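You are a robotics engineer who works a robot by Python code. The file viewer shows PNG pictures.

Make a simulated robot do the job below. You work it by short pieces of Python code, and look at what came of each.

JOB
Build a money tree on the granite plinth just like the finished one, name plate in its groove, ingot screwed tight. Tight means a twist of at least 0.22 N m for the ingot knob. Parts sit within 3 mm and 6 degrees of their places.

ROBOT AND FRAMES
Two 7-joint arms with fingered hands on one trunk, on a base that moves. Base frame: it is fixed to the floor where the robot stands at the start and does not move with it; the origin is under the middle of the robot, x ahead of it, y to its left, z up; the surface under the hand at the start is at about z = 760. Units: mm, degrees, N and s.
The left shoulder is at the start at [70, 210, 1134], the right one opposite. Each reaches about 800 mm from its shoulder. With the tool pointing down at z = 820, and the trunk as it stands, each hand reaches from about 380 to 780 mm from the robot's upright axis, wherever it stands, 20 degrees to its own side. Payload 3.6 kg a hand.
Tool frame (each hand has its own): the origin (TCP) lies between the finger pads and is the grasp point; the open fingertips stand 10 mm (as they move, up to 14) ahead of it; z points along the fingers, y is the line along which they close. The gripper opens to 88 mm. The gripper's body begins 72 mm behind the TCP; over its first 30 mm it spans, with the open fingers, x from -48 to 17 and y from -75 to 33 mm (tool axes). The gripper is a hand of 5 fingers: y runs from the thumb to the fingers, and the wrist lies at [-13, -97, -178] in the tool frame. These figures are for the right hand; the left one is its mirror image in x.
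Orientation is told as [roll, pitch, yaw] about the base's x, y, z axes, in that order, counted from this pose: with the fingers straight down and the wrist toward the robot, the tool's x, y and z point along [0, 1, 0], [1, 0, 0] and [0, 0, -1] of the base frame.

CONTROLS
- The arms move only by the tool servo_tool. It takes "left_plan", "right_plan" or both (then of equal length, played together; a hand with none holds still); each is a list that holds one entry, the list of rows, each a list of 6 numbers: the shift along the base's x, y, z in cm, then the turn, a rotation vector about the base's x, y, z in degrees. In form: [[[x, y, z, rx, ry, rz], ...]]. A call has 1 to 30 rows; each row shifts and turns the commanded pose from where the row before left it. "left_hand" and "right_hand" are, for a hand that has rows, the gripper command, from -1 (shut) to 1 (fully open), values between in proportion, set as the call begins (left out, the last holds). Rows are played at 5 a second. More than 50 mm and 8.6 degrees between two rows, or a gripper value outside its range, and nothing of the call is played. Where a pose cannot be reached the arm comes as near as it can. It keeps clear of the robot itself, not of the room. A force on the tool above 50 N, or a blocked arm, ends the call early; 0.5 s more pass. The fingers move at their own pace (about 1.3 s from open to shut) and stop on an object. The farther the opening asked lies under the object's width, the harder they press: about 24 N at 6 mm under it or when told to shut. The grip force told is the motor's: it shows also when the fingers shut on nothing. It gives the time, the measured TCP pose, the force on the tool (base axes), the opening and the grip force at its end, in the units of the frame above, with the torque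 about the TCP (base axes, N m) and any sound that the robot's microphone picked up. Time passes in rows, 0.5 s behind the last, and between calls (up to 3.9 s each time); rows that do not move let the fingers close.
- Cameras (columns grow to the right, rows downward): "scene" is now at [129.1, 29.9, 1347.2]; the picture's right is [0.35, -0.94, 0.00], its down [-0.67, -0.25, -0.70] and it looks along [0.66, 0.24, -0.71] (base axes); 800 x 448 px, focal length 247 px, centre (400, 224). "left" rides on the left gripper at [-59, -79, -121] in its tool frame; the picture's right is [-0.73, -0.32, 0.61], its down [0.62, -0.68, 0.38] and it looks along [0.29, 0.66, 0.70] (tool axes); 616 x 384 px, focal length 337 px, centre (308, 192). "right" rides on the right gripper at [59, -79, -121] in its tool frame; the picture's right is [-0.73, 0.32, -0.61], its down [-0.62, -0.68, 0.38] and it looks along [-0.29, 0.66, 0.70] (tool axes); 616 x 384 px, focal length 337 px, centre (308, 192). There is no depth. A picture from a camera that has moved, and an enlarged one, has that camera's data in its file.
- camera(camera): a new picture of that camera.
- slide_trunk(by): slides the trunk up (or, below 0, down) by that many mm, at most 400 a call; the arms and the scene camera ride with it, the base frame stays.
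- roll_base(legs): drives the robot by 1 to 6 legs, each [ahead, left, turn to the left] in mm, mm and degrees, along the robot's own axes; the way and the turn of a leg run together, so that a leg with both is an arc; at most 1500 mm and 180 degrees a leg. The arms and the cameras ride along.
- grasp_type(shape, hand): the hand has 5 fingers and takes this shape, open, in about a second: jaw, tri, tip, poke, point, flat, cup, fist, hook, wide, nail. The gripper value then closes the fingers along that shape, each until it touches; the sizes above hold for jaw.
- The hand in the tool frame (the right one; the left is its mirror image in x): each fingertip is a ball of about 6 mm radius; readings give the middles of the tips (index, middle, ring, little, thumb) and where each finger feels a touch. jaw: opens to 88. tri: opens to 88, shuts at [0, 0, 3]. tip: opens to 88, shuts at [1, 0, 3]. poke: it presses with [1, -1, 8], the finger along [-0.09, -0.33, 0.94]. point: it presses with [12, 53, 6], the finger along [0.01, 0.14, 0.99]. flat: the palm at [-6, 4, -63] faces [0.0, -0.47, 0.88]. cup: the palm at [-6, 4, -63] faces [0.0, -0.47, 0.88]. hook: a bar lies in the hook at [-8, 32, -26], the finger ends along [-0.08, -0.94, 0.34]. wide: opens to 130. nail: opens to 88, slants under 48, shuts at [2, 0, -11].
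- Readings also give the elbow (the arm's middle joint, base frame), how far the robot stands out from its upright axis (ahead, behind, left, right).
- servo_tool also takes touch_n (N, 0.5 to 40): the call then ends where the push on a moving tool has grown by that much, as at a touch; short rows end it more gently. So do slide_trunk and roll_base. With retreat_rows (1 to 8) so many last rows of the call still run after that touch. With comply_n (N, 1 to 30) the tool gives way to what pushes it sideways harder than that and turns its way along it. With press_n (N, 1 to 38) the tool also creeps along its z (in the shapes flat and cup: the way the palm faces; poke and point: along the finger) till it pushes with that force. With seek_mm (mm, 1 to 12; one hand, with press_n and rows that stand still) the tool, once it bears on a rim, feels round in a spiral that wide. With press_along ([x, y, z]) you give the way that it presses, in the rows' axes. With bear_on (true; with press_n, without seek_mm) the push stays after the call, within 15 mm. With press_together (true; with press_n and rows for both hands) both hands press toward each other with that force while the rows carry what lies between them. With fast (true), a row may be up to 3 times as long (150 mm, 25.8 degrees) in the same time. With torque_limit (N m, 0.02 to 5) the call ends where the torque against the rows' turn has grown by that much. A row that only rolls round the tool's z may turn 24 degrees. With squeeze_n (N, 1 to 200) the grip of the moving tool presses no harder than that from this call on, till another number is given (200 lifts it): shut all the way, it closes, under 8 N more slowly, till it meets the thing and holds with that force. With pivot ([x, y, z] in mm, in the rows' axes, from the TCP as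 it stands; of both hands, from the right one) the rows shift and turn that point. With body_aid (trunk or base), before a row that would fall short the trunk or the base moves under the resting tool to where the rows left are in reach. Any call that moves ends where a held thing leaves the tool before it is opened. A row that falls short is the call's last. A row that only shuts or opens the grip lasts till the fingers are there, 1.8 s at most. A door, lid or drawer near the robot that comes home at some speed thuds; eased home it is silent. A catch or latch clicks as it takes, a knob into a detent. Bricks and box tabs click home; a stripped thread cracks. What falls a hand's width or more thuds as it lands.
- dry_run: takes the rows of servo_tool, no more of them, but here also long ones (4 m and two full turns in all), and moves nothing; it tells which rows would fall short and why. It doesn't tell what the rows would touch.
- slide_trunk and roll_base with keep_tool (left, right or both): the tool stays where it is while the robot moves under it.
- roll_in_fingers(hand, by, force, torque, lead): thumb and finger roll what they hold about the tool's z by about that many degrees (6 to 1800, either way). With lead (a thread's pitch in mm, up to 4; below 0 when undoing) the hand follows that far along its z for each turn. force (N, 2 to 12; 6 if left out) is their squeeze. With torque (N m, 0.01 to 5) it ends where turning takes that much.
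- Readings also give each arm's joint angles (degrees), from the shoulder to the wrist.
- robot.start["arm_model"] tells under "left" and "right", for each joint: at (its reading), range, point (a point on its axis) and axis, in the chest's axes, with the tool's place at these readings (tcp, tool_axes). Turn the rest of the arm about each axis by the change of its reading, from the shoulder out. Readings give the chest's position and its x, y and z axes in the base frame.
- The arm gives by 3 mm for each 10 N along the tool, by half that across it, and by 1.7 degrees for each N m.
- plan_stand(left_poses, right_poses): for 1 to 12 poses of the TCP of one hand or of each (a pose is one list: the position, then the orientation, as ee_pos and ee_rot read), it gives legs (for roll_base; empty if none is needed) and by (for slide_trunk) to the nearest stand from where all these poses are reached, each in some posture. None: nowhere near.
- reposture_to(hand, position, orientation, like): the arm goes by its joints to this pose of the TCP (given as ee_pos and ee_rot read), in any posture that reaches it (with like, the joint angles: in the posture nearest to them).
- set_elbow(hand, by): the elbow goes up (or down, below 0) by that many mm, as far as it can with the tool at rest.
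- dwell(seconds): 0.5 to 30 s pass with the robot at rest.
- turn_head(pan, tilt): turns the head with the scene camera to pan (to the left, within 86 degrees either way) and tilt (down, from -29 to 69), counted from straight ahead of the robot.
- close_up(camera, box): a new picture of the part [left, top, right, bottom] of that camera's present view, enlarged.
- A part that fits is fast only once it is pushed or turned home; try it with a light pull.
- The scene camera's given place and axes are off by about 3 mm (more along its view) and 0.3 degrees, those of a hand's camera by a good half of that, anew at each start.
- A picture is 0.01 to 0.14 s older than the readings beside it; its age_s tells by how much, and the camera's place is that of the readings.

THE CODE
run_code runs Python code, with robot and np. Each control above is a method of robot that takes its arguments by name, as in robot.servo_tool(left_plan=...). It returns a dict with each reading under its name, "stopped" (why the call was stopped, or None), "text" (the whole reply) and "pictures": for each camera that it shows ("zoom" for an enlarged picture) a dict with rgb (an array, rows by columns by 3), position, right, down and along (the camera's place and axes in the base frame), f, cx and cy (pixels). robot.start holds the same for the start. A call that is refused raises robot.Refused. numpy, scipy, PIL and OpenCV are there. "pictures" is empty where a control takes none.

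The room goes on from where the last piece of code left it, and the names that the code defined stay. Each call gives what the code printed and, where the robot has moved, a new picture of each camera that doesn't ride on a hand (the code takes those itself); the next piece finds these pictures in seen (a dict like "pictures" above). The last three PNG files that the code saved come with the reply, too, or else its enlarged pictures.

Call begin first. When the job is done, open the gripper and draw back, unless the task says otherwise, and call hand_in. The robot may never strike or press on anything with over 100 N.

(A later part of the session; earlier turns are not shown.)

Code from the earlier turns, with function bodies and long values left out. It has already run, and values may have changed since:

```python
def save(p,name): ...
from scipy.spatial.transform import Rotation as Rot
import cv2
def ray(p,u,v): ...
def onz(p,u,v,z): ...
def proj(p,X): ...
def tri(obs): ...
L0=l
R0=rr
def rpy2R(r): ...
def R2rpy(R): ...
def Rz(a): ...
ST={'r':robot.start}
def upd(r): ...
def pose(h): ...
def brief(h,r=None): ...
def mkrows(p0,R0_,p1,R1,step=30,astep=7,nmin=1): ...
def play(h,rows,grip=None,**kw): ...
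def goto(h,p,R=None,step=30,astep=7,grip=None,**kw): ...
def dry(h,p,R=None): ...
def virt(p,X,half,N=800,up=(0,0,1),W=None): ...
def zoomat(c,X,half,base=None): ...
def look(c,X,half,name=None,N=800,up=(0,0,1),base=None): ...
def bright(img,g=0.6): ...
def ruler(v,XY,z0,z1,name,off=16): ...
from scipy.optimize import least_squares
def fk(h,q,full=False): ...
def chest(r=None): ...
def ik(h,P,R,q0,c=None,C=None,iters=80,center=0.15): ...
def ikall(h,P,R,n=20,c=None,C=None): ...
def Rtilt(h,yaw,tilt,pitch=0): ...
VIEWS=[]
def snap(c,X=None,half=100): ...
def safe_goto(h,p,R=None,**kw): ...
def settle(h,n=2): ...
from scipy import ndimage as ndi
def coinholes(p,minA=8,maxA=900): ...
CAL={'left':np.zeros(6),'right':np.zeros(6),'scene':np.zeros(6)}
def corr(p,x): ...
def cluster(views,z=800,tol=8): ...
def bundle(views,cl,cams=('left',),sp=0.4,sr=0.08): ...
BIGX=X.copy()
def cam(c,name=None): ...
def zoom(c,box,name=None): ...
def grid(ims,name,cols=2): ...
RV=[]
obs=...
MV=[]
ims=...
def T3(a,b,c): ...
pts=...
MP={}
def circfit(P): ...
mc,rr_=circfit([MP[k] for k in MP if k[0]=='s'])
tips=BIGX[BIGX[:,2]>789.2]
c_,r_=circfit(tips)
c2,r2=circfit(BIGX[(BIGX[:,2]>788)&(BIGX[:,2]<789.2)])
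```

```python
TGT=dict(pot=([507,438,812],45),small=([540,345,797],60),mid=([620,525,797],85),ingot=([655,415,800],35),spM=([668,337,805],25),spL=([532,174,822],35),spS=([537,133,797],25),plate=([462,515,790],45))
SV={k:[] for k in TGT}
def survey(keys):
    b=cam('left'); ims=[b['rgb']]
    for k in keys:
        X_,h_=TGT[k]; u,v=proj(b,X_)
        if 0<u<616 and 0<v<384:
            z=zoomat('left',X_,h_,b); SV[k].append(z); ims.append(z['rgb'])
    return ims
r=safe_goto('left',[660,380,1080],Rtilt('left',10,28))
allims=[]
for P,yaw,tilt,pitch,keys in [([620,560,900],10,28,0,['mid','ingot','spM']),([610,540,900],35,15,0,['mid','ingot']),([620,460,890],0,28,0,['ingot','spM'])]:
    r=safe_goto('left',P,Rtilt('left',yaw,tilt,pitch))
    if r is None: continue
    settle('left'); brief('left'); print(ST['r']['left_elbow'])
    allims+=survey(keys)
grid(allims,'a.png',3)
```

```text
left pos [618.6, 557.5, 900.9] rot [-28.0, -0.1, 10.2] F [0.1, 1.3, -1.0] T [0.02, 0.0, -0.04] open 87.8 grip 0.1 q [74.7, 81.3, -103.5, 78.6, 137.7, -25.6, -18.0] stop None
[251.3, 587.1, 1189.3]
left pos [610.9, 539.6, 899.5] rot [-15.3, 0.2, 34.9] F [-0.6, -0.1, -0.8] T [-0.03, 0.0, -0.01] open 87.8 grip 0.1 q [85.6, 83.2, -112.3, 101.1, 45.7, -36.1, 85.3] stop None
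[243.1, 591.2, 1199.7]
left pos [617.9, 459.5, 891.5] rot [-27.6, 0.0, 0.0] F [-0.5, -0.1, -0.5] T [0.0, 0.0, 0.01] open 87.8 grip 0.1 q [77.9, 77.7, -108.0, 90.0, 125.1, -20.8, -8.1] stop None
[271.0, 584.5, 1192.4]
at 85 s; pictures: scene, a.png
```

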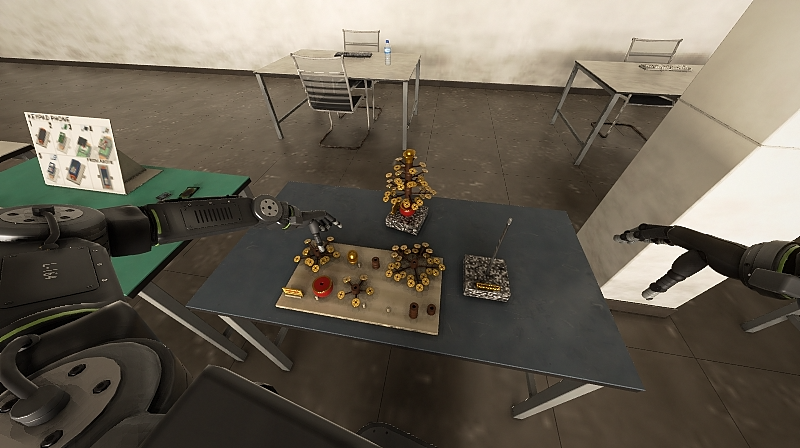

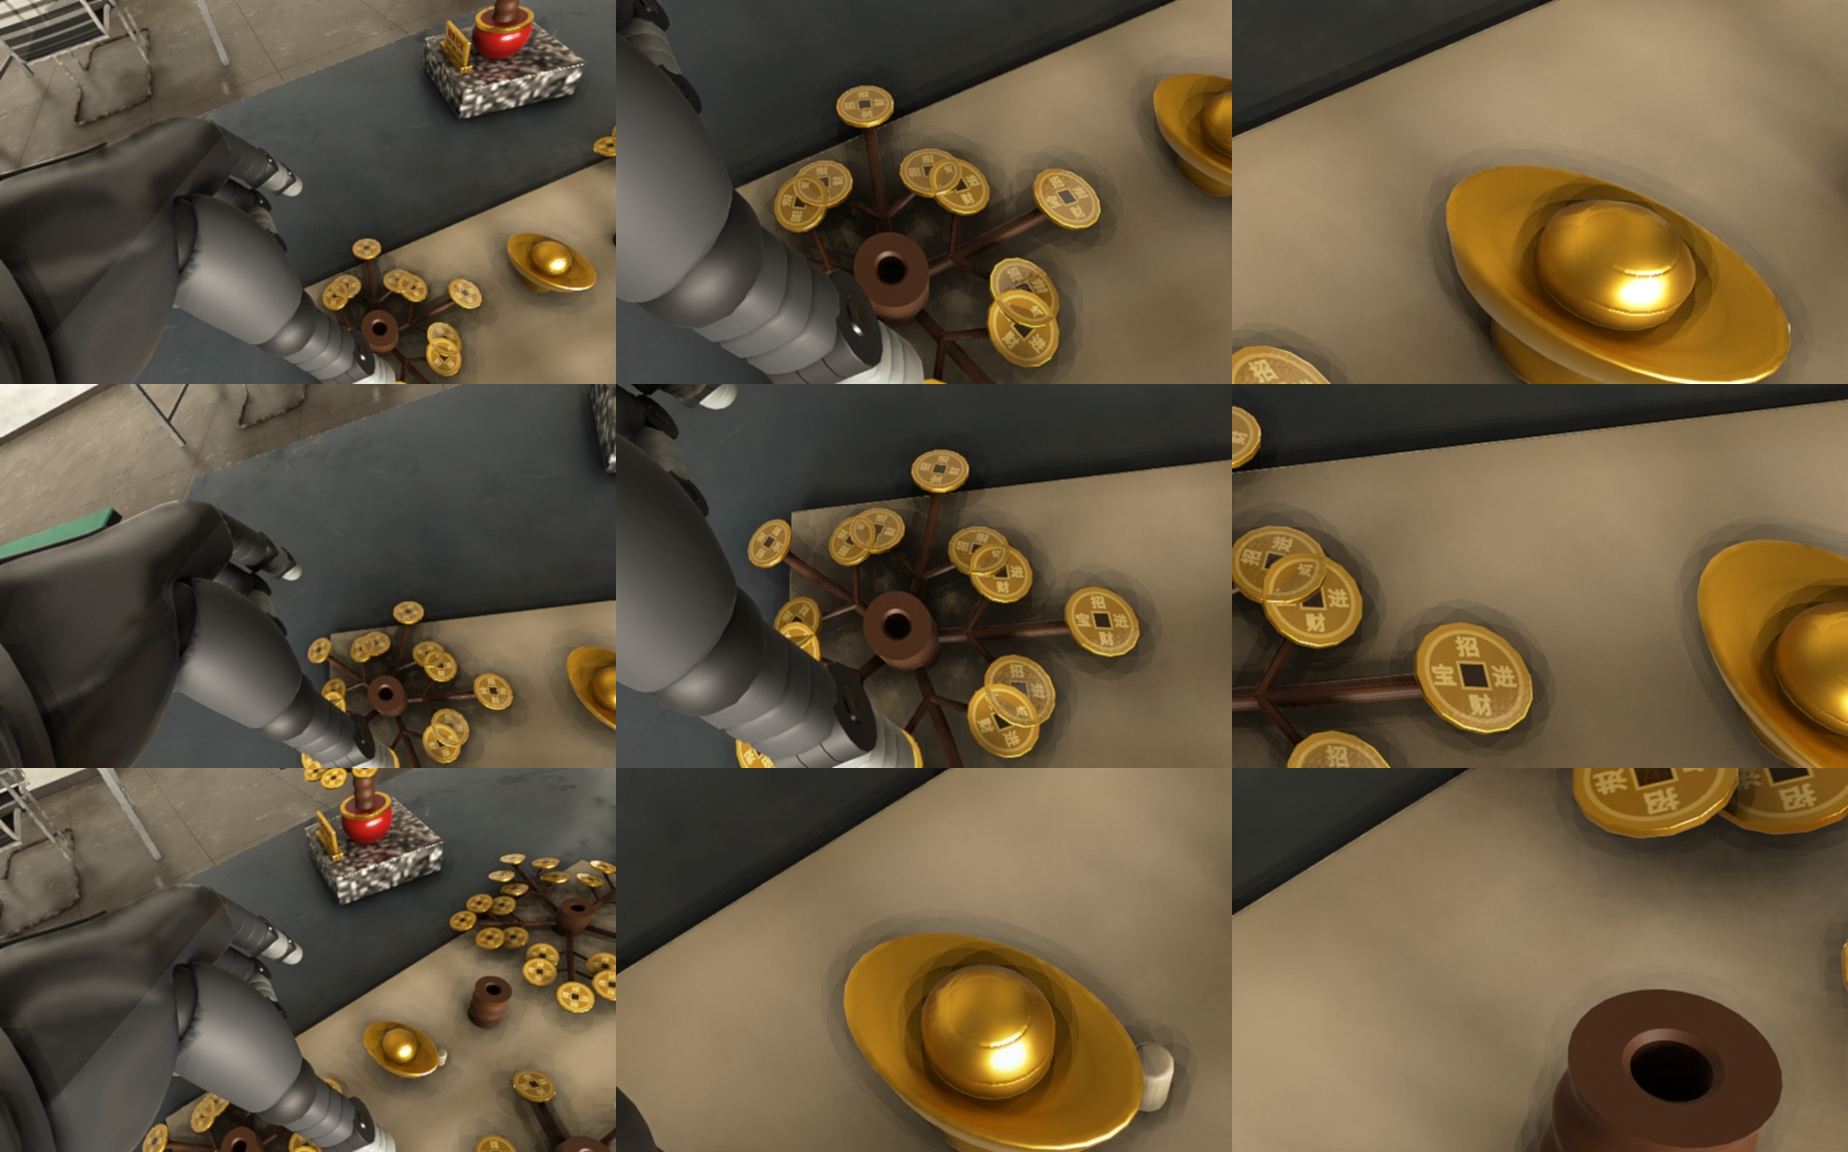

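```python
allims=[]
for P,yaw,tilt,pitch,keys in [([530,490,900],10,28,0,['pot','small']),([520,450,900],35,25,0,['pot','small']),([480,560,890],10,25,0,['plate','pot']),([500,470,890],-15,35,0,['pot','small'])]:
    r=safe_goto('left',P,Rtilt('left',yaw,tilt,pitch))
    if r is None: continue
    settle('left'); brief('left'); print(ST['r']['left_elbow'])
    allims+=survey(keys)
grid(allims,'a.png',3)
```

```text
left pos [532.8, 487.4, 899.9] rot [-27.9, -0.3, 9.7] F [-1.1, -1.1, 0.1] T [0.0, 0.0, 0.05] open 87.8 grip 0.0 q [77.1, 95.7, -110.3, 107.6, 102.0, -14.1, 14.8] stop None
[178.0, 596.0, 1208.7]
left pos [520.8, 453.0, 899.7] rot [-25.2, 0.3, 35.3] F [-0.9, -0.2, -0.5] T [-0.01, 0.02, -0.01] open 87.8 grip 0.1 q [85.7, 95.8, -121.5, 126.8, 17.5, -37.7, 114.5] stop None
[170.8, 599.0, 1205.7]
left pos [480.7, 561.5, 887.8] rot [-25.3, -0.1, 10.0] F [-0.5, -0.2, 0.0] T [0.03, 0.0, 0.02] open 87.8 grip 0.0 q [8.2, 102.9, -60.1, 100.0, 24.1, 15.2, 95.5] stop None
[190.6, 594.1, 1273.9]
left pos [499.6, 471.6, 892.4] rot [-34.7, -0.2, -15.3] F [0.0, -0.1, -1.1] T [0.03, 0.0, -0.03] open 87.8 grip 0.0 q [-22.5, 93.9, -17.8, 95.5, -16.2, 34.9, 123.7] stop None
[209.2, 595.6, 1219.5]
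at 93 s; pictures: scene, a.png
```

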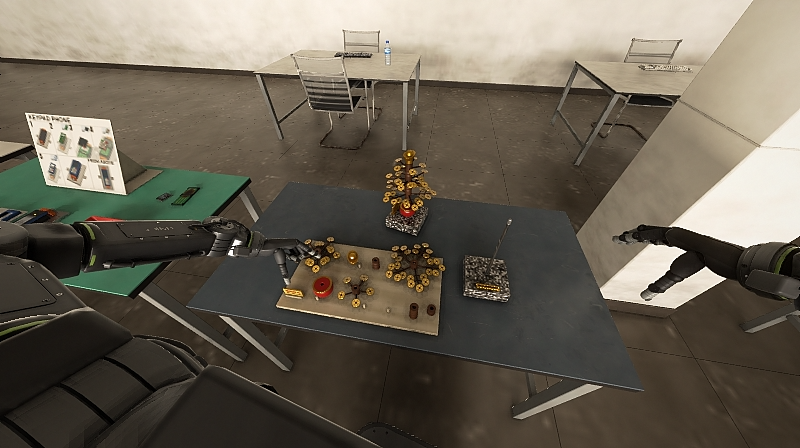

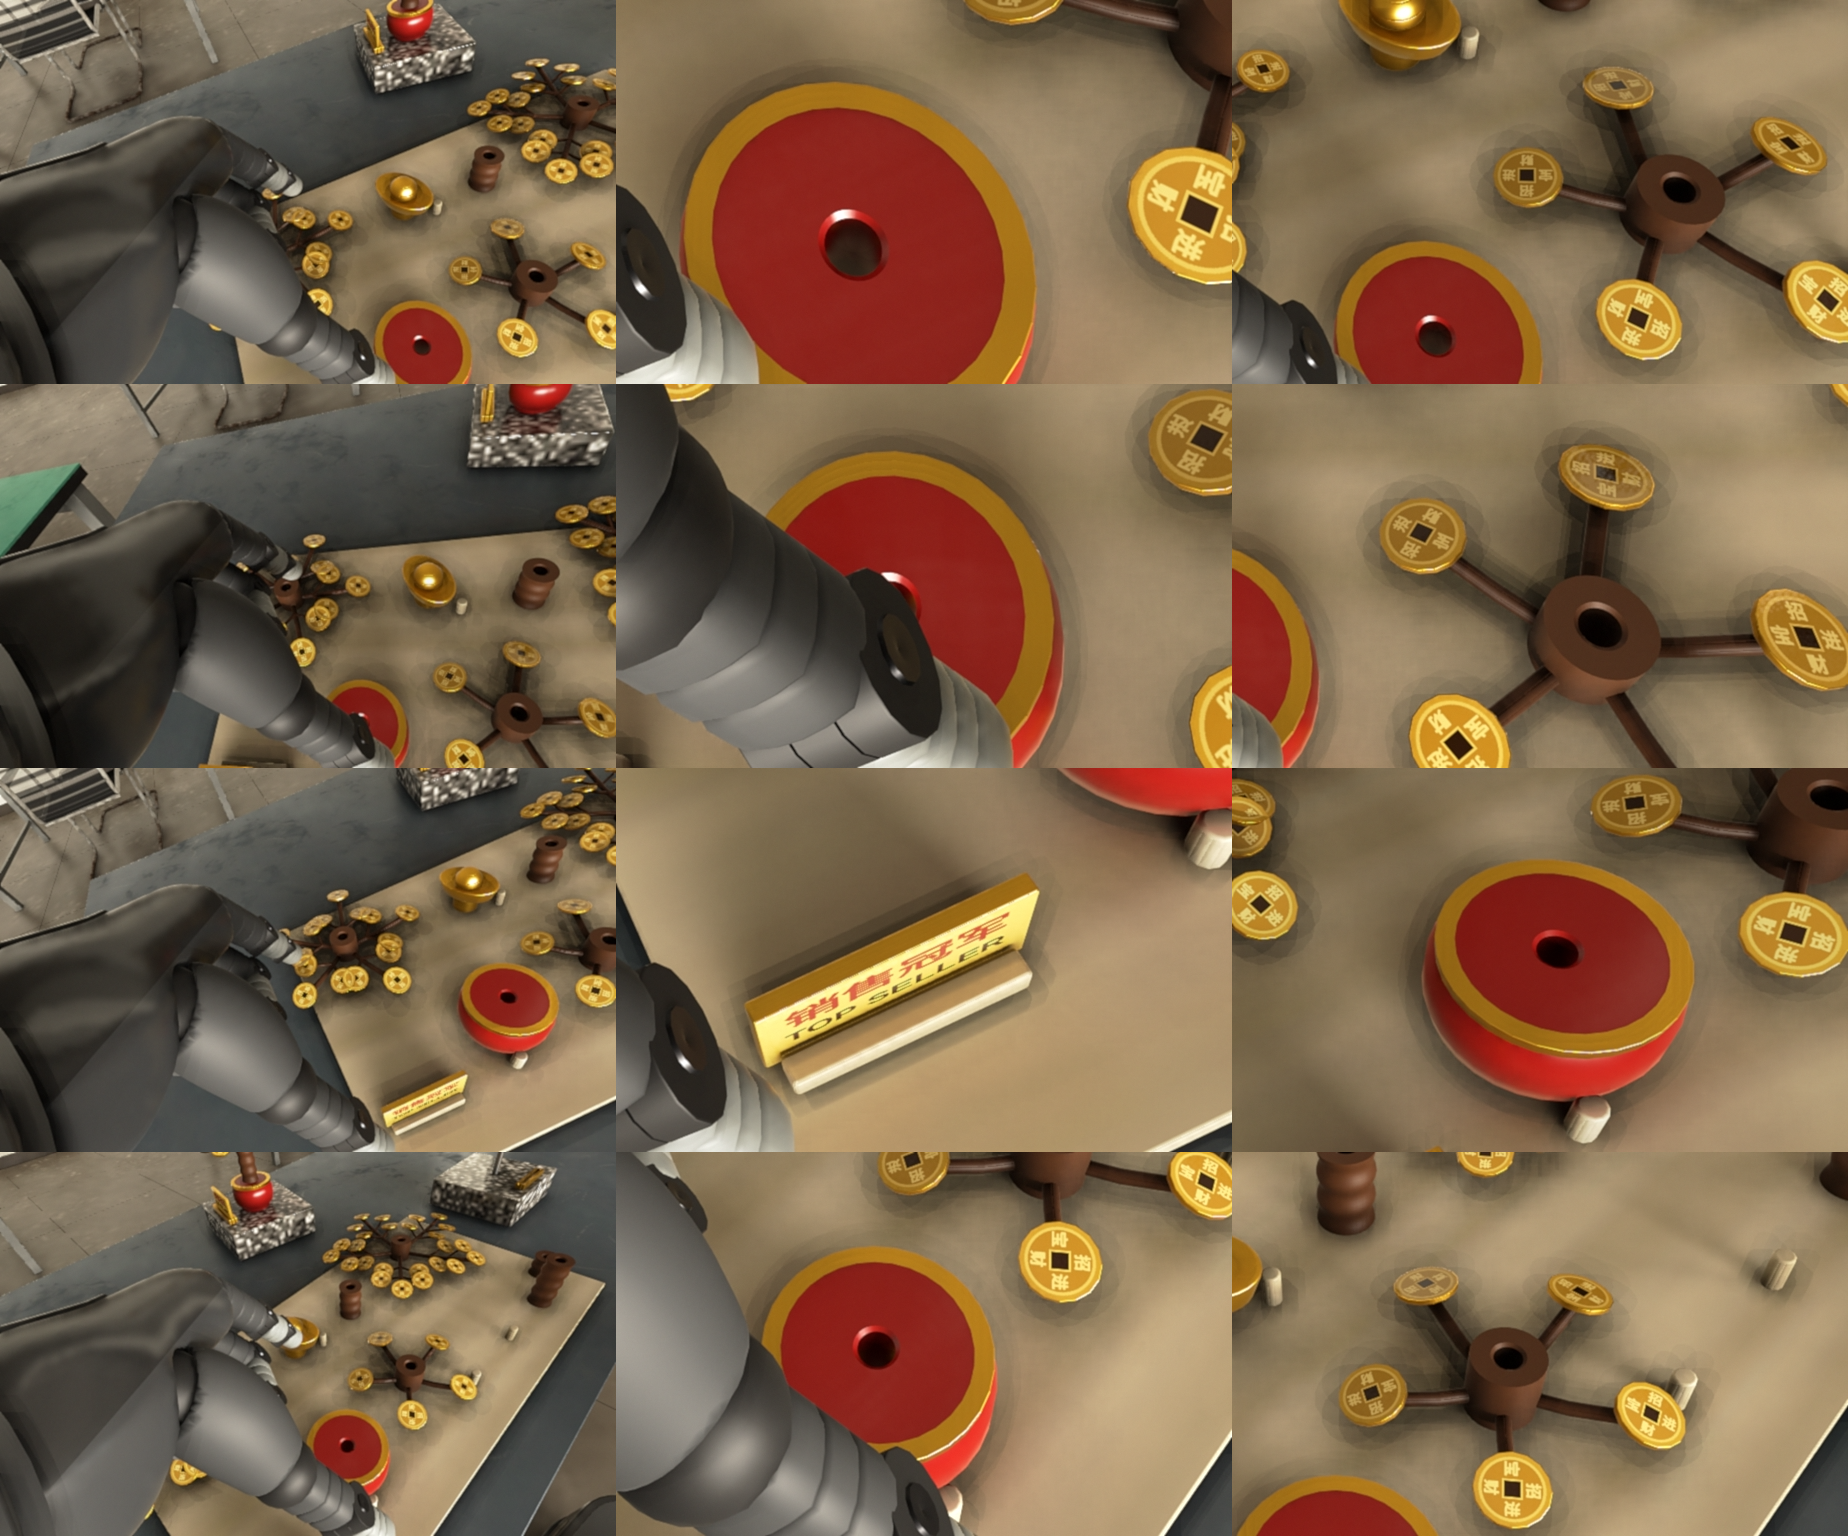

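```python
def basis(n):
    n=np.array(n,float); n/=np.linalg.norm(n); a=np.cross([0,1,0],n); a/=np.linalg.norm(a); return a,np.cross(n,a),n
def edgepts(p,C,r,feat,sign,dr=2.0,n=(0,0,1),N=72,minq=0.4):
    a,b,_=basis(n); th=np.linspace(0,2*np.pi,N,endpoint=False); rs=np.linspace(r-dr,r+dr,61)
    P=np.array(C)+(np.cos(th)[:,None,None]*a+np.sin(th)[:,None,None]*b)*rs[None,:,None]
    uv=proj(p,P); F=feat(p['rgb'].astype(np.float32)); H,W=F.shape
    F=cv2.GaussianBlur(F,(0,0),0.8)
    prof=ndi.map_coordinates(F,[uv[...,1]-.5,uv[...,0]-.5],order=1,mode='nearest')
    g=sign*ndi.gaussian_filter1d(prof,1.5,axis=1,order=1); k=g[:,2:-2].argmax(1)+2; gm=g[np.arange(N),k]
    inb=((uv[...,0]>1)&(uv[...,0]<W-1)&(uv[...,1]>1)&(uv[...,1]<H-1)).all(1)
    ok=inb&(k>2)&(k<58)
    if ok.sum()==0: return np.zeros((0,2))
    ok&=gm>minq*np.percentile(gm[ok],75)
    return uv[np.arange(N),k][ok]
def onplane(p,uv,C,n):
    d=np.array(p['along'])+np.outer((uv[:,0]-p['cx'])/p['f'],p['right'])+np.outer((uv[:,1]-p['cy'])/p['f'],p['down'])
    t=((np.array(C)-p['position'])@n)/(d@n); return p['position']+d*t[:,None]
def fitcirc(ps,C,r,feat,sign,drs=(3,1.5,0.8),fixz=False,fixr=False,n=(0,0,1),show=None,verbose=True):
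    C=np.array(C,float); n=np.array(n,float); n/=np.linalg.norm(n)
    for dr in drs:
        E=[edgepts(p,C,r,feat,sign,min(dr,r*0.8),n) for p in ps]
        def res(x):
            e=[np.linalg.norm(onplane(p,uv,x[:3],n)-x[:3],axis=1)-x[3] for p,uv in zip(ps,E) if len(uv)]
            return np.r_[np.concatenate(e),(x[2]-C[2])*(100 if fixz else 0.01),(x[3]-r)*(100 if fixr else 0.01)]
        o=least_squares(res,np.r_[C,r],loss='cauchy',f_scale=0.3); C=o.x[:3]; r=o.x[3]
    if verbose: print('C',C,'r %.2f'%r,'mad %.2f'%np.median(np.abs(o.fun)),[len(e) for e in E])
    if show:
        ims=[]
        for p,e in zip(ps,E):
            im=bright(p['rgb']).copy(); drawcirc(im,p,C,r,n)
            for u,v in e: cv2.circle(im,(int(u),int(v)),1,(0,255,0),-1)
            ims.append(im)
        grid(ims,show)
    return C,r
def drawcirc(im,p,C,r,n=(0,0,1),col=(0,255,255)):
    a,b,_=basis(n); th=np.linspace(0,2*np.pi,73); uv=proj(p,np.array(C)+r*(np.outer(np.cos(th),a)+np.outer(np.sin(th),b)))-.5
    cv2.polylines(im,[np.round(uv*16).astype(np.int32)],False,col,1,cv2.LINE_AA,4)
fG=lambda im: im[...,1].copy()
fR=lambda im: im[...,0].copy()
fRB=lambda im: im[...,0]-im[...,2]
Pv=SV['pot']
X0,e=tri([(Pv[0],853-616,245),(Pv[2],1557-1232,949-768),(Pv[3],877-616,1348-1152)]); print(X0,e)
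POT,rin=fitcirc(Pv,X0,24,fG,1,show='a.png')
fitcirc(Pv,POT,28,fRB,-1,drs=(2,1))
fitcirc([Pv[0],Pv[2],Pv[3]],POT,4.6,fR,1,drs=(1.5,1))
Sv=SV['small']
X0,e=tri([(Sv[0],1679-1232,187),(Sv[1],1601-1232,624-384),(Sv[2],1508-1232,1356-1152)]); print(X0,e)
SM,_=fitcirc(Sv,X0,4.6,fR,1,drs=(1.5,1),show='b.png')
Mv=SV['mid']
X0,e=tri([(Mv[0],890-616,268),(Mv[1],897-616,624-384)]); print(X0,e)
MD,_=fitcirc(Mv,X0,4.6,fR,1,drs=(1.5,1))
```

```text
[514.21 446.04 809.56] [0.93, 0.71, 0.89]
C [513.68 445.36 810.26] r 22.68 mad 0.07 [24, 43, 72, 38]
C [513.87 445.35 810.09] r 27.19 mad 0.19 [26, 32, 62, 47]
C [511.66 447.49 813.07] r 4.45 mad 0.27 [56, 72, 64]
[544.   354.64 795.2 ] [0.95, 0.48, 0.49]
C [542.88 355.04 794.86] r 4.46 mad 0.11 [69, 71, 72]
[621.86 535.65 793.33] [0.27, 0.27]
C [621.3  535.47 793.15] r 4.46 mad 0.20 [72, 59]
at 93 s; pictures: a.png, b.png
```

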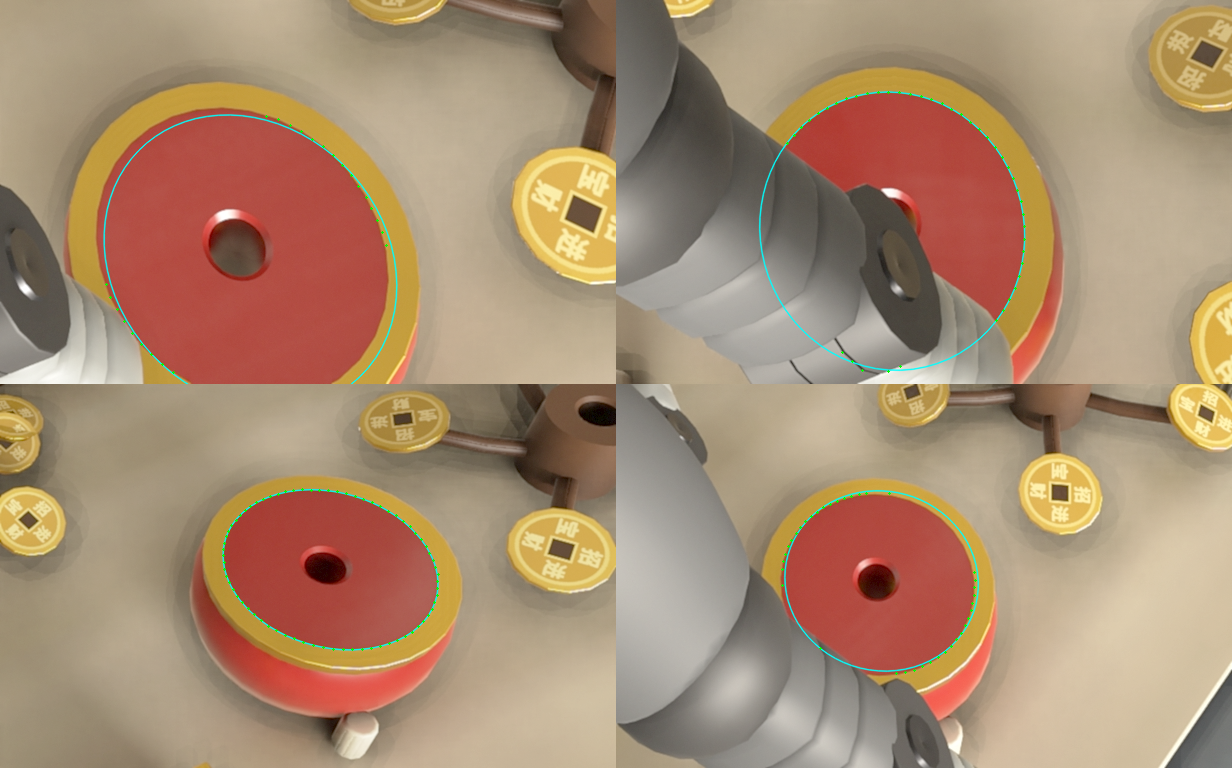

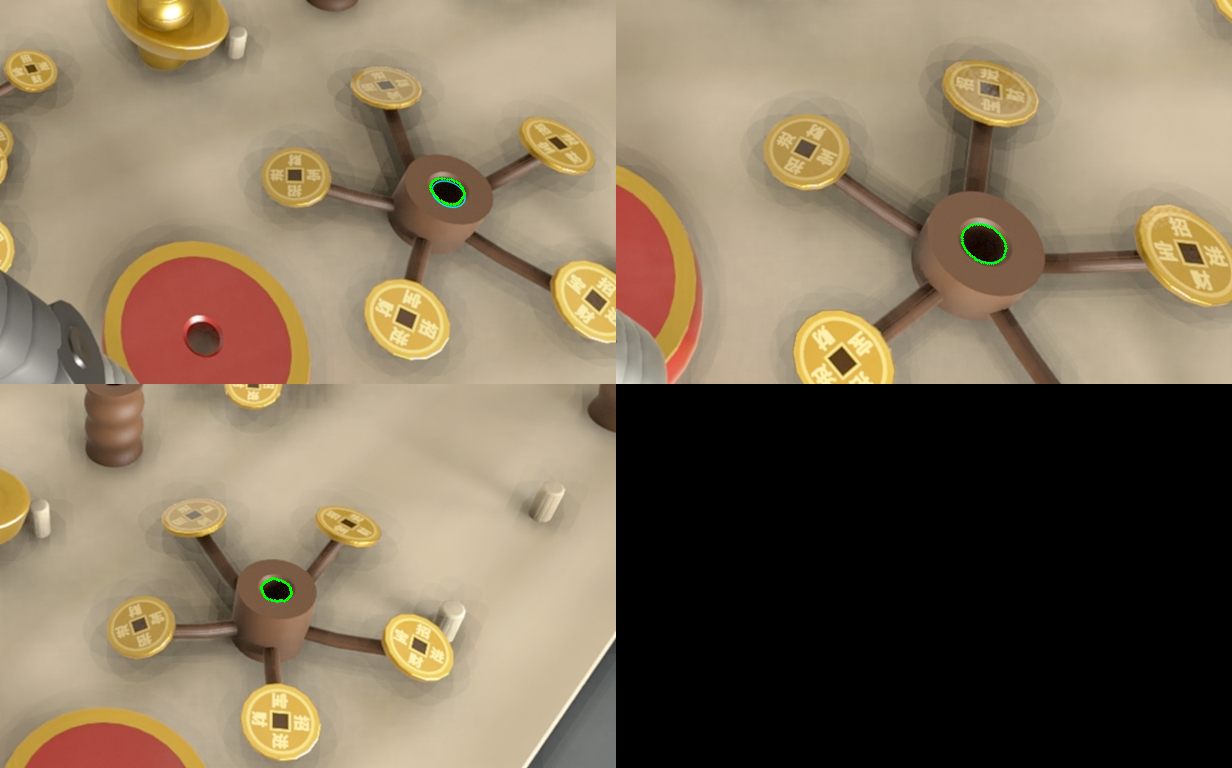

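```python
def gv(op): return float(np.clip(op/44-1,-1,1))
PIN=np.array([-0.3,0,2.0])
Rg=Rtilt('left',10,28)
G=np.array([513.8,445.5,796.5])
for o in ikall('left',G+[0,0,70],Rg,16): print(np.round(o[0]),round(o[1]),o[2])
r=safe_goto('left',G+[0,0,130],Rg); brief('left')
r=upd(robot.reposture_to(hand='left',position=list(map(float,G+[0,0,130])),orientation=list(map(float,R2rpy(Rg))),like=[50,80,-80,118,60,-20,60])); brief('left'); print(r['left_elbow'])
r=safe_goto('left',G-Rg@PIN+[0,0,40],Rg,grip=gv(78)); settle('left',3); brief('left'); print(ST['r']['left_fingertips'],ST['r']['left_elbow'])
b=cam('left','a.png'); z=zoomat('left',POT,40,b)
fitcirc([z],POT,22.68,fG,1,fixr=True,show='b.png')
fitcirc([z],POT,22.68,fG,1,fixz=True)
```

```text
[ -9.  94. -36. 112.  15.  -5. 105.] 32 [ 203.85  595.74 1220.05]
[ 42.  92. -85. 112.  39.  -6.  78.] 32 [ 194.3   596.12 1210.1 ]
[-28.  46.  20. 112.  67. -50.  17.] 31 [ 109.45  516.77 1026.96]
[  46.   92.  -89.  112. -140.    6. -103.] 24 [ 193.75  596.12 1209.5 ]
[-46.  76.  13. 112.  69. -19.  38.] 20 [ 152.27  588.15 1155.24]
[ -50.  120.  -15.  112.  -71.  -27. -151.] 16 [ 310.11  558.61 1293.06]
[ 103.   14.  144.  112.  -56.  -75. -121.] 3 [ 470.55  381.94 1265.32]
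[170.  86. 145. 112.  13.  -5. 106.] 0 [ 204.3   595.71 1220.51]
[107.  19. 147. 112. 121.  69.  55.] 0 [ 459.35  405.19 1279.92]
left pos [512.4, 443.3, 926.5] rot [-28.1, -0.1, 10.2] F [0.1, -0.5, -0.2] T [0.03, 0.0, 0.01] open 87.8 grip 0.1 q [0.0, 105.1, -41.9, 120.5, 9.8, -4.6, 118.0] stop None
left pos [514.5, 444.5, 926.0] rot [-27.9, 0.2, 10.1] F [0.5, -0.1, 0.3] T [0.0, -0.01, -0.01] open 87.8 grip 0.0 q [37.5, 100.1, -72.0, 120.4, 68.1, -11.9, 54.2] stop None
[170.9, 595.2, 1247.9]
left pos [512.7, 446.6, 840.6] rot [-27.9, -0.1, 9.8] F [-0.3, -0.9, -1.2] T [0.01, -0.01, 0.01] open 76.4 grip 0.1 q [41.1, 89.8, -86.8, 109.9, 12.5, -4.9, 103.3] stop None
[[0.0, 44.0, 3.4], [6.8, -2.9, -39.9], [20.6, -5.9, -46.5], [30.2, -7.1, -51.9], [0.1, -46.1, 3.2]] [201.8, 595.6, 1194.2]
C [513.12 444.71 808.24] r 22.68 mad 0.03 [42]
C [512.18 444.63 810.26] r 22.40 mad 0.03 [42]
at 97 s; pictures: scene, a.png, b.png
```

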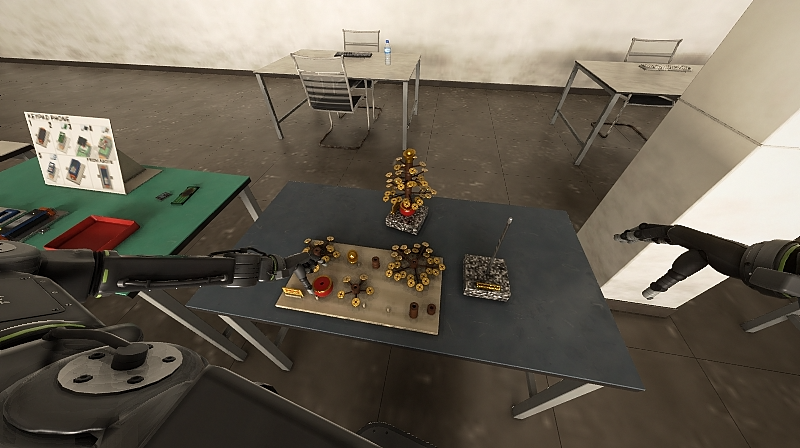

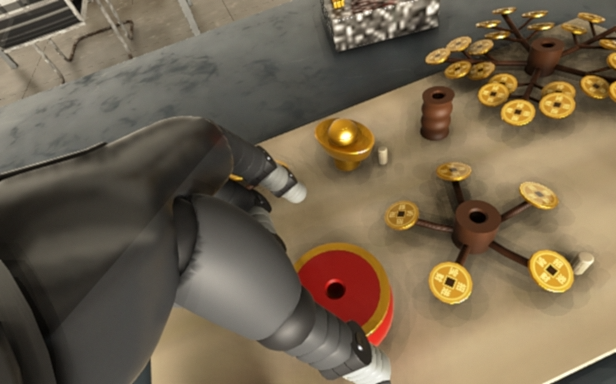

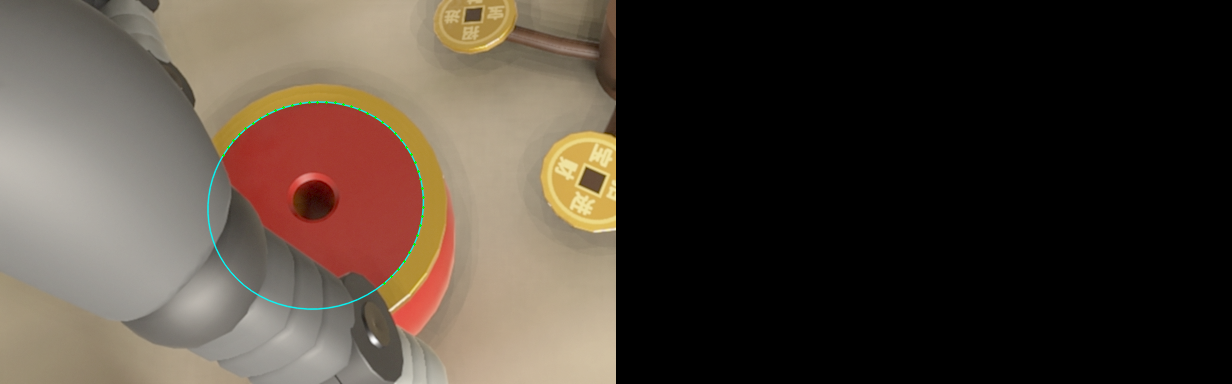

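```python
def shift(h,d,step=10,grip=None,hold=0,**kw):
    d=np.array(d,float); n=int(max(1,np.ceil(np.linalg.norm(d)/step)))
    return play(h,[list(map(float,np.r_[d/10/n,0,0,0]))]*n+[[0.]*6]*hold,grip,**kw)
def intool(h,X,r=None):
    r=r or ST['r']; return rpy2R(r[h+'_ee_rot']).T@(np.asarray(X)-np.array(r[h+'_ee_pos']))
def tipsW(h):
    p,R=pose(h); return p+np.array(ST['r'][h+'_fingertips'])@R.T
PIN=np.array([0,-1,3.3])
G=np.array([513.2,444.9,796.0])
p,R=pose('left'); d=G-R@PIN-p; print(d)
r=shift('left',d,step=6,touch_n=3); settle('left'); brief('left'); print(tipsW('left'))
b=cam('left','a.png'); z=zoomat('left',POT,40,b)
c,_=fitcirc([z],POT,22.55,fG,1,fixr=True,show='b.png'); print(intool('left',c))
s=zoomat('scene',POT,70); save(s,'c.png')
```

```text
[  1.22  -0.01 -41.68]
left pos [512.8, 446.1, 797.9] rot [-28.0, -0.2, 9.9] F [0.0, -0.1, -0.4] T [0.05, 0.02, 0.02] open 76.4 grip 0.0 q [19.1, 83.3, -67.9, 102.9, -21.2, -4.0, 133.6] stop None
[[556.43 452.09 795.05]
 [505.58 469.95 829.93]
 [500.   484.49 829.27]
 [496.92 495.13 829.52]
 [467.64 436.78 794.87]]
C [512.26 446.46 809.6 ] r 22.55 mad 0.04 [49]
[ -5.1   -0.43 -10.54]
at 100 s; pictures: scene, a.png, b.png, c.png
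```

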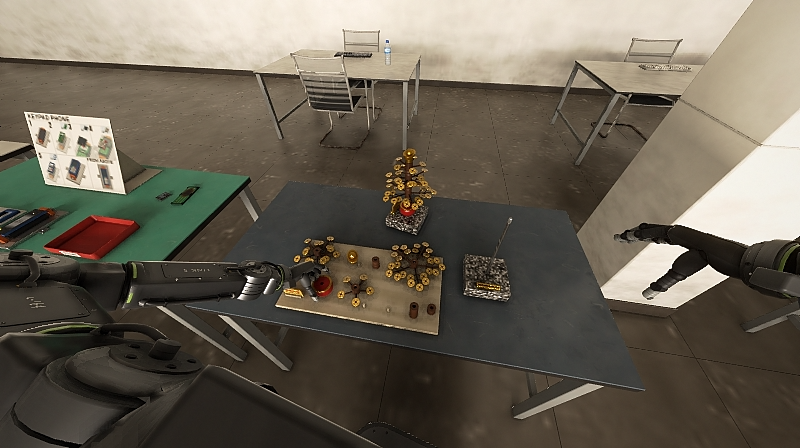

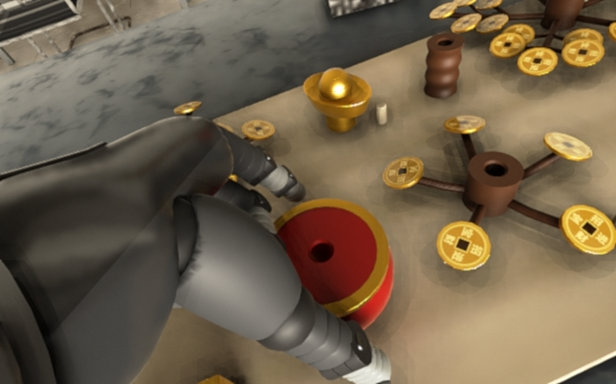

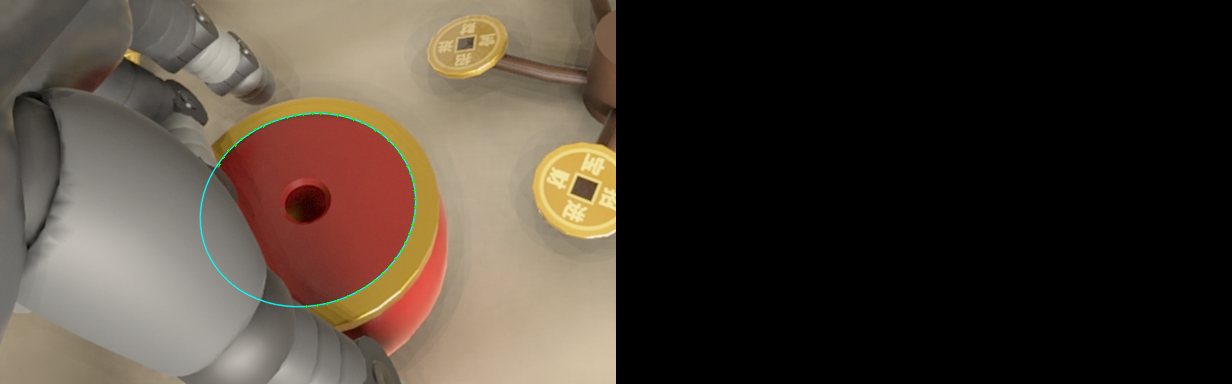

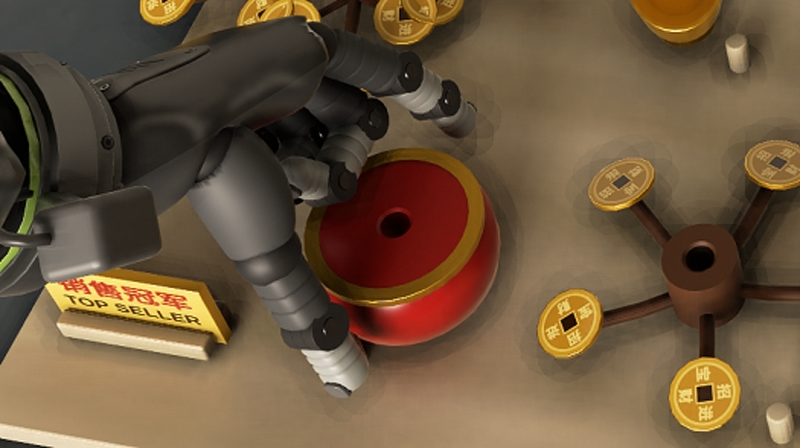

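```python
def drawball(im,p,C,r,col=(0,255,255)):
    n=np.array(C)-p['position']; drawcirc(im,p,C,r,n,col)
r=shift('left',[0,1.6,0],hold=2); brief('left')
b=cam('left'); T=tipsW('left'); ims=[]
for t in (T[0],T[4]):
    z=zoomat('left',t,14,b); im=bright(z['rgb']).copy(); drawball(im,z,t,6); ims.append(im)
grid(ims,'a.png')
z=zoomat('left',POT,40,b); c,_=fitcirc([z],POT,22.55,fG,1,fixr=True); print(intool('left',c), c-(T[0]+T[4])/2)
```

```text
left pos [514.8, 449.9, 796.3] rot [-28.0, -0.3, 9.9] F [0.6, 0.0, -0.3] T [0.01, 0.0, -0.01] open 76.4 grip 0.1 q [18.6, 83.2, -67.2, 102.5, -21.5, -3.6, 133.9] stop None
C [513.73 444.75 809.58] r 22.55 mad 0.03 [50]
[-10.55  -1.87  -9.44] [-0.31 -3.48 16.22]
at 101 s; pictures: scene, a.png
```

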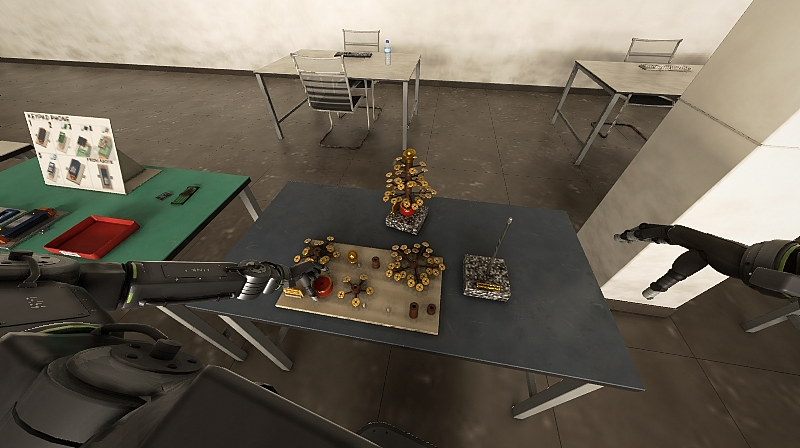

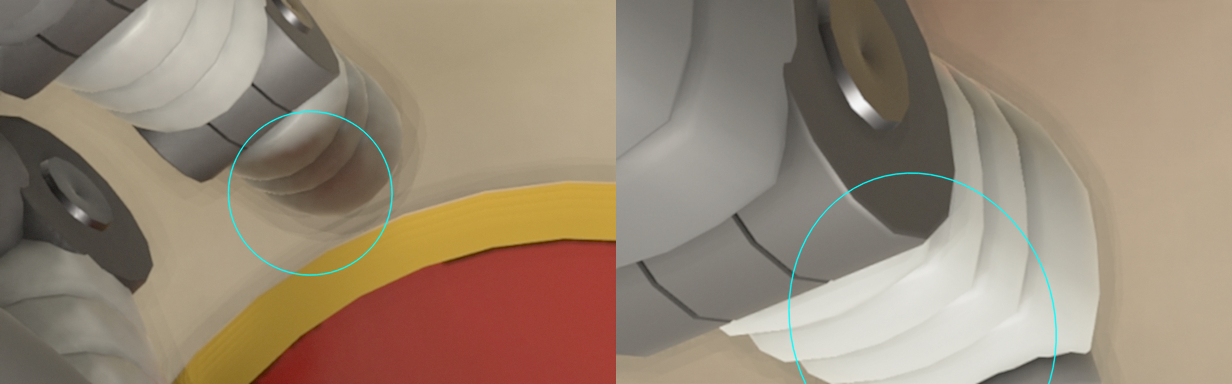

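```python
def mount(p,r,h):
    R=rpy2R(r[h+'_ee_rot']); C=np.c_[p['right'],p['down'],p['along']]
    return R.T@(np.array(p['position'])-np.array(r[h+'_ee_pos'])), R.T@C
print(mount(L0,robot.start,'left')); print(mount(R0,robot.start,'right'))
for s in VIEWS[:6]: print(mount(s['base'],s['r'],'left')[0])
print(mount(b['raw'],ST['r'],'left')[0])
for i in range(4):
    r=upd(robot.dwell(seconds=1)); rr=robot.camera(camera='left'); b=cam('left')
    z=zoomat('left',POT,40,b); c,_=fitcirc([z],POT,22.55,fG,1,fixr=True,verbose=False)
    C=np.c_[z['right'],z['down'],z['along']]
    print(r['clock'],r['left_ee_pos'],r['left_ee_rot'],mount(b['raw'],r,'left')[0],'pot',c,'in cam',C.T@(c-z['position']))
print(rr.keys(), rr['text'])
```

```text
(array([ -58.74,  -76.91, -120.26]), array([[-0.73,  0.62,  0.29],
       [-0.32, -0.68,  0.66],
       [ 0.61,  0.38,  0.7 ]]))
(array([  58.89,  -78.61, -118.67]), array([[-0.73, -0.62, -0.29],
       [ 0.32, -0.68,  0.66],
       [-0.61,  0.39,  0.7 ]]))
[ -58.19  -77.64 -121.13]
[ -59.26  -76.84 -119.93]
[ -59.23  -78.64 -122.07]
[ -58.05  -77.57 -120.8 ]
[ -58.4   -77.04 -120.93]
[ -58.82  -77.81 -120.22]
[ -61.37  -76.94 -120.5 ]
101.8 [514.7, 449.9, 796.2] [-28.0, -0.2, 10.0] [ -61.19  -77.17 -120.44] pot [513.72 444.79 809.58] in cam [  7.12  23.58 137.22]
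102.8 [514.6, 449.9, 796.2] [-28.0, -0.2, 10.0] [ -61.2   -77.07 -120.43] pot [513.71 444.79 809.63] in cam [  7.12  23.55 137.17]
103.8 [514.6, 449.9, 796.2] [-28.0, -0.2, 9.9] [ -61.32  -77.08 -120.37] pot [513.75 444.77 809.59] in cam [  7.13  23.55 137.22]
104.8 [514.6, 449.9, 796.2] [-28.0, -0.2, 9.9] [ -61.32  -77.08 -120.37] pot [513.74 444.78 809.61] in cam [  7.13  23.55 137.21]
dict_keys(['stopped', 'text', 'taken', 'pictures']) taken
at 105 s; pictures: scene, 225_zoom.png, 229_zoom.png, 233_zoom.png
```

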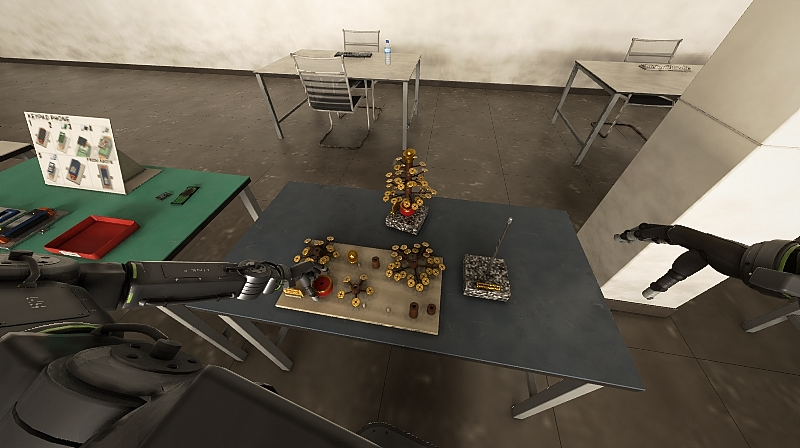

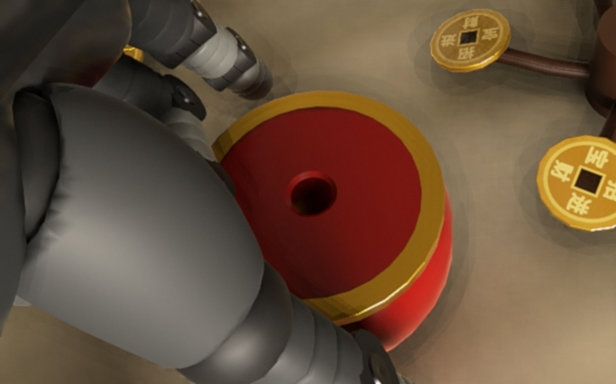

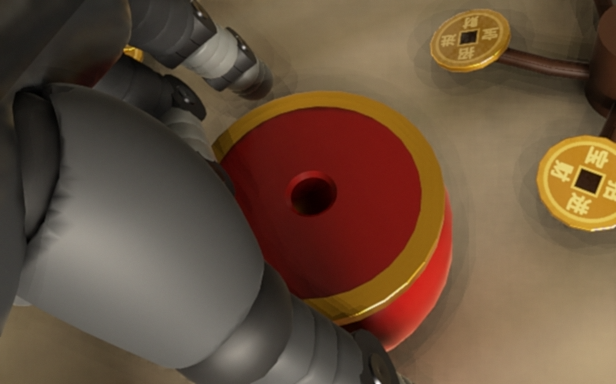

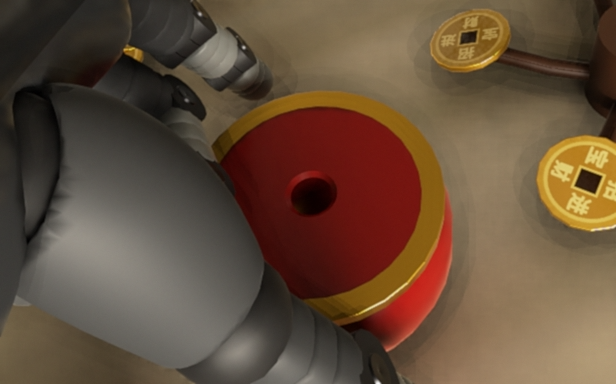

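```python
LOG=[]
def sample(tag):
    r=ST['r']; b=cam('left'); z=zoomat('left',POT,40,b); c,_=fitcirc([z],POT,22.55,fG,1,fixr=True,verbose=False)
    P,Rt=fk('left',r['left_joint angles']); cc,C=chest()
    LOG.append((tag,np.array(r['left_ee_pos']),np.array(b['position']),C@P+cc,c-z['position'],mount(b['raw'],r,'left')))
    print(tag,'tcp',LOG[-1][1],'cam',LOG[-1][2],'fk',LOG[-1][3],'vis',-LOG[-1][4])
    return z
sample('0')
for d in ([0,-1,0],[0,-1,0],[0,1,0],[0,1,0],[1,0,0],[-1,0,0],[-1,0,0],[1,0,0],[0,0,2],[0,0,2],[0,0,-2],[0,0,-2],[0,-.5,0],[0,-.5,0]):
    shift('left',d,hold=2); z=sample(str(d))
M=np.array([l[5][0] for l in LOG]+[mount(s['base'],s['r'],'left')[0] for s in VIEWS]); print(M.mean(0),M.std(0))
save(z,'a.png')
```

```text
0 tcp [514.6 449.9 796.2] cam [440.98 439.92 928.41] fk [512.41 448.71 796.7 ] vis [-72.76  -4.86 118.8 ]
[0, -1, 0] tcp [514.9 447.4 797.9] cam [439.68 439.62 928.41] fk [512.57 447.4  797.72] vis [-73.35  -6.37 119.02]
[0, -1, 0] tcp [514.2 445.7 797.9] cam [440.38 437.92 928.01] fk [512.67 445.93 796.59] vis [-72.65  -7.65 118.76]
[0, 1, 0] tcp [513.6 446.9 796.9] cam [440.68 439.72 927.31] fk [512.01 446.88 796.74] vis [-72.91  -6.86 118.97]
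[0, 1, 0] tcp [514.4 447.9 797.5] cam [440.18 439.32 928.81] fk [512.32 447.64 797.54] vis [-73.19  -5.75 119.2 ]
[1, 0, 0] tcp [516.3 448.2 797.7] cam [441.38 440.41 927.91] fk [513.77 448.13 796.98] vis [-72.    -5.61 118.7 ]
[-1, 0, 0] tcp [514.4 448.9 798.1] cam [439.38 440.42 928.51] fk [513.12 448.54 797.89] vis [-73.03  -5.51 118.94]
[-1, 0, 0] tcp [513.7 448.4 798.2] cam [439.58 438.93 927.81] fk [512.34 447.38 797.17] vis [-73.56  -6.34 118.76]
[1, 0, 0] tcp [513.7 448.3 798.2] cam [439.48 438.83 927.71] fk [512.34 447.38 797.17] vis [-73.74  -6.58 118.55]
[0, 0, 2] tcp [514.5 448.2 798.4] cam [438.78 440.13 930.71] fk [511.93 447.64 798.5 ] vis [-72.98  -6.02 120.31]
[0, 0, 2] tcp [514.5 449.1 801.2] cam [440.18 440.82 932.61] fk [513.05 447.93 801.14] vis [-73.1   -5.69 122.43]
[0, 0, -2] tcp [514.5 448.3 798.7] cam [441.48 442.22 931.01] fk [512.7  448.36 799.37] vis [-72.67  -5.68 121.11]
[0, 0, -2] tcp [513.8 447.8 797.3] cam [439.58 441.12 929.01] fk [512.1  447.23 797.15] vis [-73.76  -5.77 118.88]
[0, -0.5, 0] tcp [513.8 447.7 797.2] cam [439.58 441.02 928.91] fk [512.14 447.06 797.18] vis [-73.46  -6.06 118.76]
[0, -0.5, 0] tcp [514.6 446.6 796.9] cam [439.38 439.81 927.61] fk [511.96 447.41 796.58] vis [-73.15  -6.68 118.43]
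[ -58.85  -77.52 -120.41] [0.81 0.81 0.93]
at 115 s; pictures: scene, a.png
```

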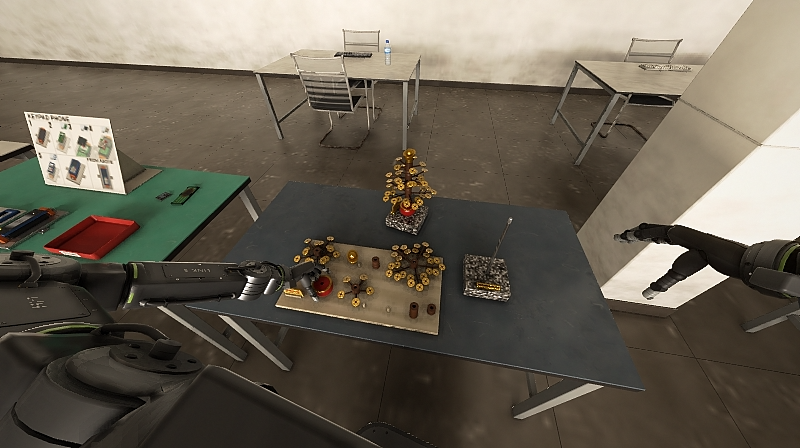

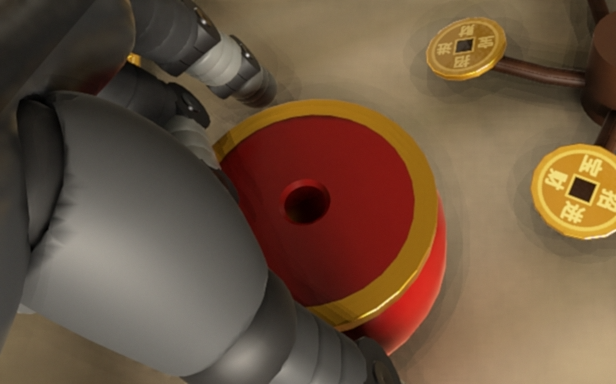

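```python
MPOS={'left':M.mean(0)}
MROT={'left':Rot.from_matrix([l[5][1] for l in LOG]+[mount(s['base'],s['r'],'left')[1] for s in VIEWS]).mean().as_matrix()}
FUSED={}
def fuse(c,p):
    if c not in MPOS: 
        q=corr(p,CAL[c]); q['raw']=p; return q
    r=ST['r']; R1=rpy2R(r[c+'_ee_rot']); C=np.c_[p['right'],p['down'],p['along']]
    R=Rot.from_matrix([R1,C@MROT[c].T]).mean().as_matrix()
    t=(np.array(r[c+'_ee_pos'])+np.array(p['position'])-R@MPOS[c])/2
    C=R@MROT[c]; q=dict(p); q.update(position=t+R@MPOS[c],right=C[:,0],down=C[:,1],along=C[:,2])
    q=corr(q,CAL[c]); q['raw']=p; q['tp']=t; q['tR']=R; q['tips']=np.array(r[c+'_fingertips']); return q
def cam(c,name=None):
    p=robot.camera(camera=c)['pictures'][c]
    if name: save(p,name)
    return fuse(c,p)
def zoom(c,box,name=None):
    p=robot.close_up(camera=c,box=[int(round(b)) for b in box])['pictures']['zoom']
    if name: save(p,name)
    return fuse(c,p)
def t2w(p,X): return p['tp']+np.asarray(X)@p['tR'].T
def w2t(p,X): return (np.asarray(X)-p['tp'])@p['tR']
b=cam('left'); T=t2w(b,b['tips']); ims=[]
for t in (T[0],T[1]):
    z=zoomat('left',t,14,b); im=bright(z['rgb']).copy(); drawball(im,z,t,6); ims.append(im)
grid(ims,'a.png')
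z=zoomat('left',POT,40,b); c,_=fitcirc([z],POT,22.55,fG,1,fixr=True); print(w2t(z,c), c-(T[0]+T[4])/2)
```

```text
C [512.87 446.12 809.36] r 22.55 mad 0.03 [49]
[ -6.56  -1.46 -10.83] [-0.6   0.73 15.57]
at 115 s; pictures: a.png
```

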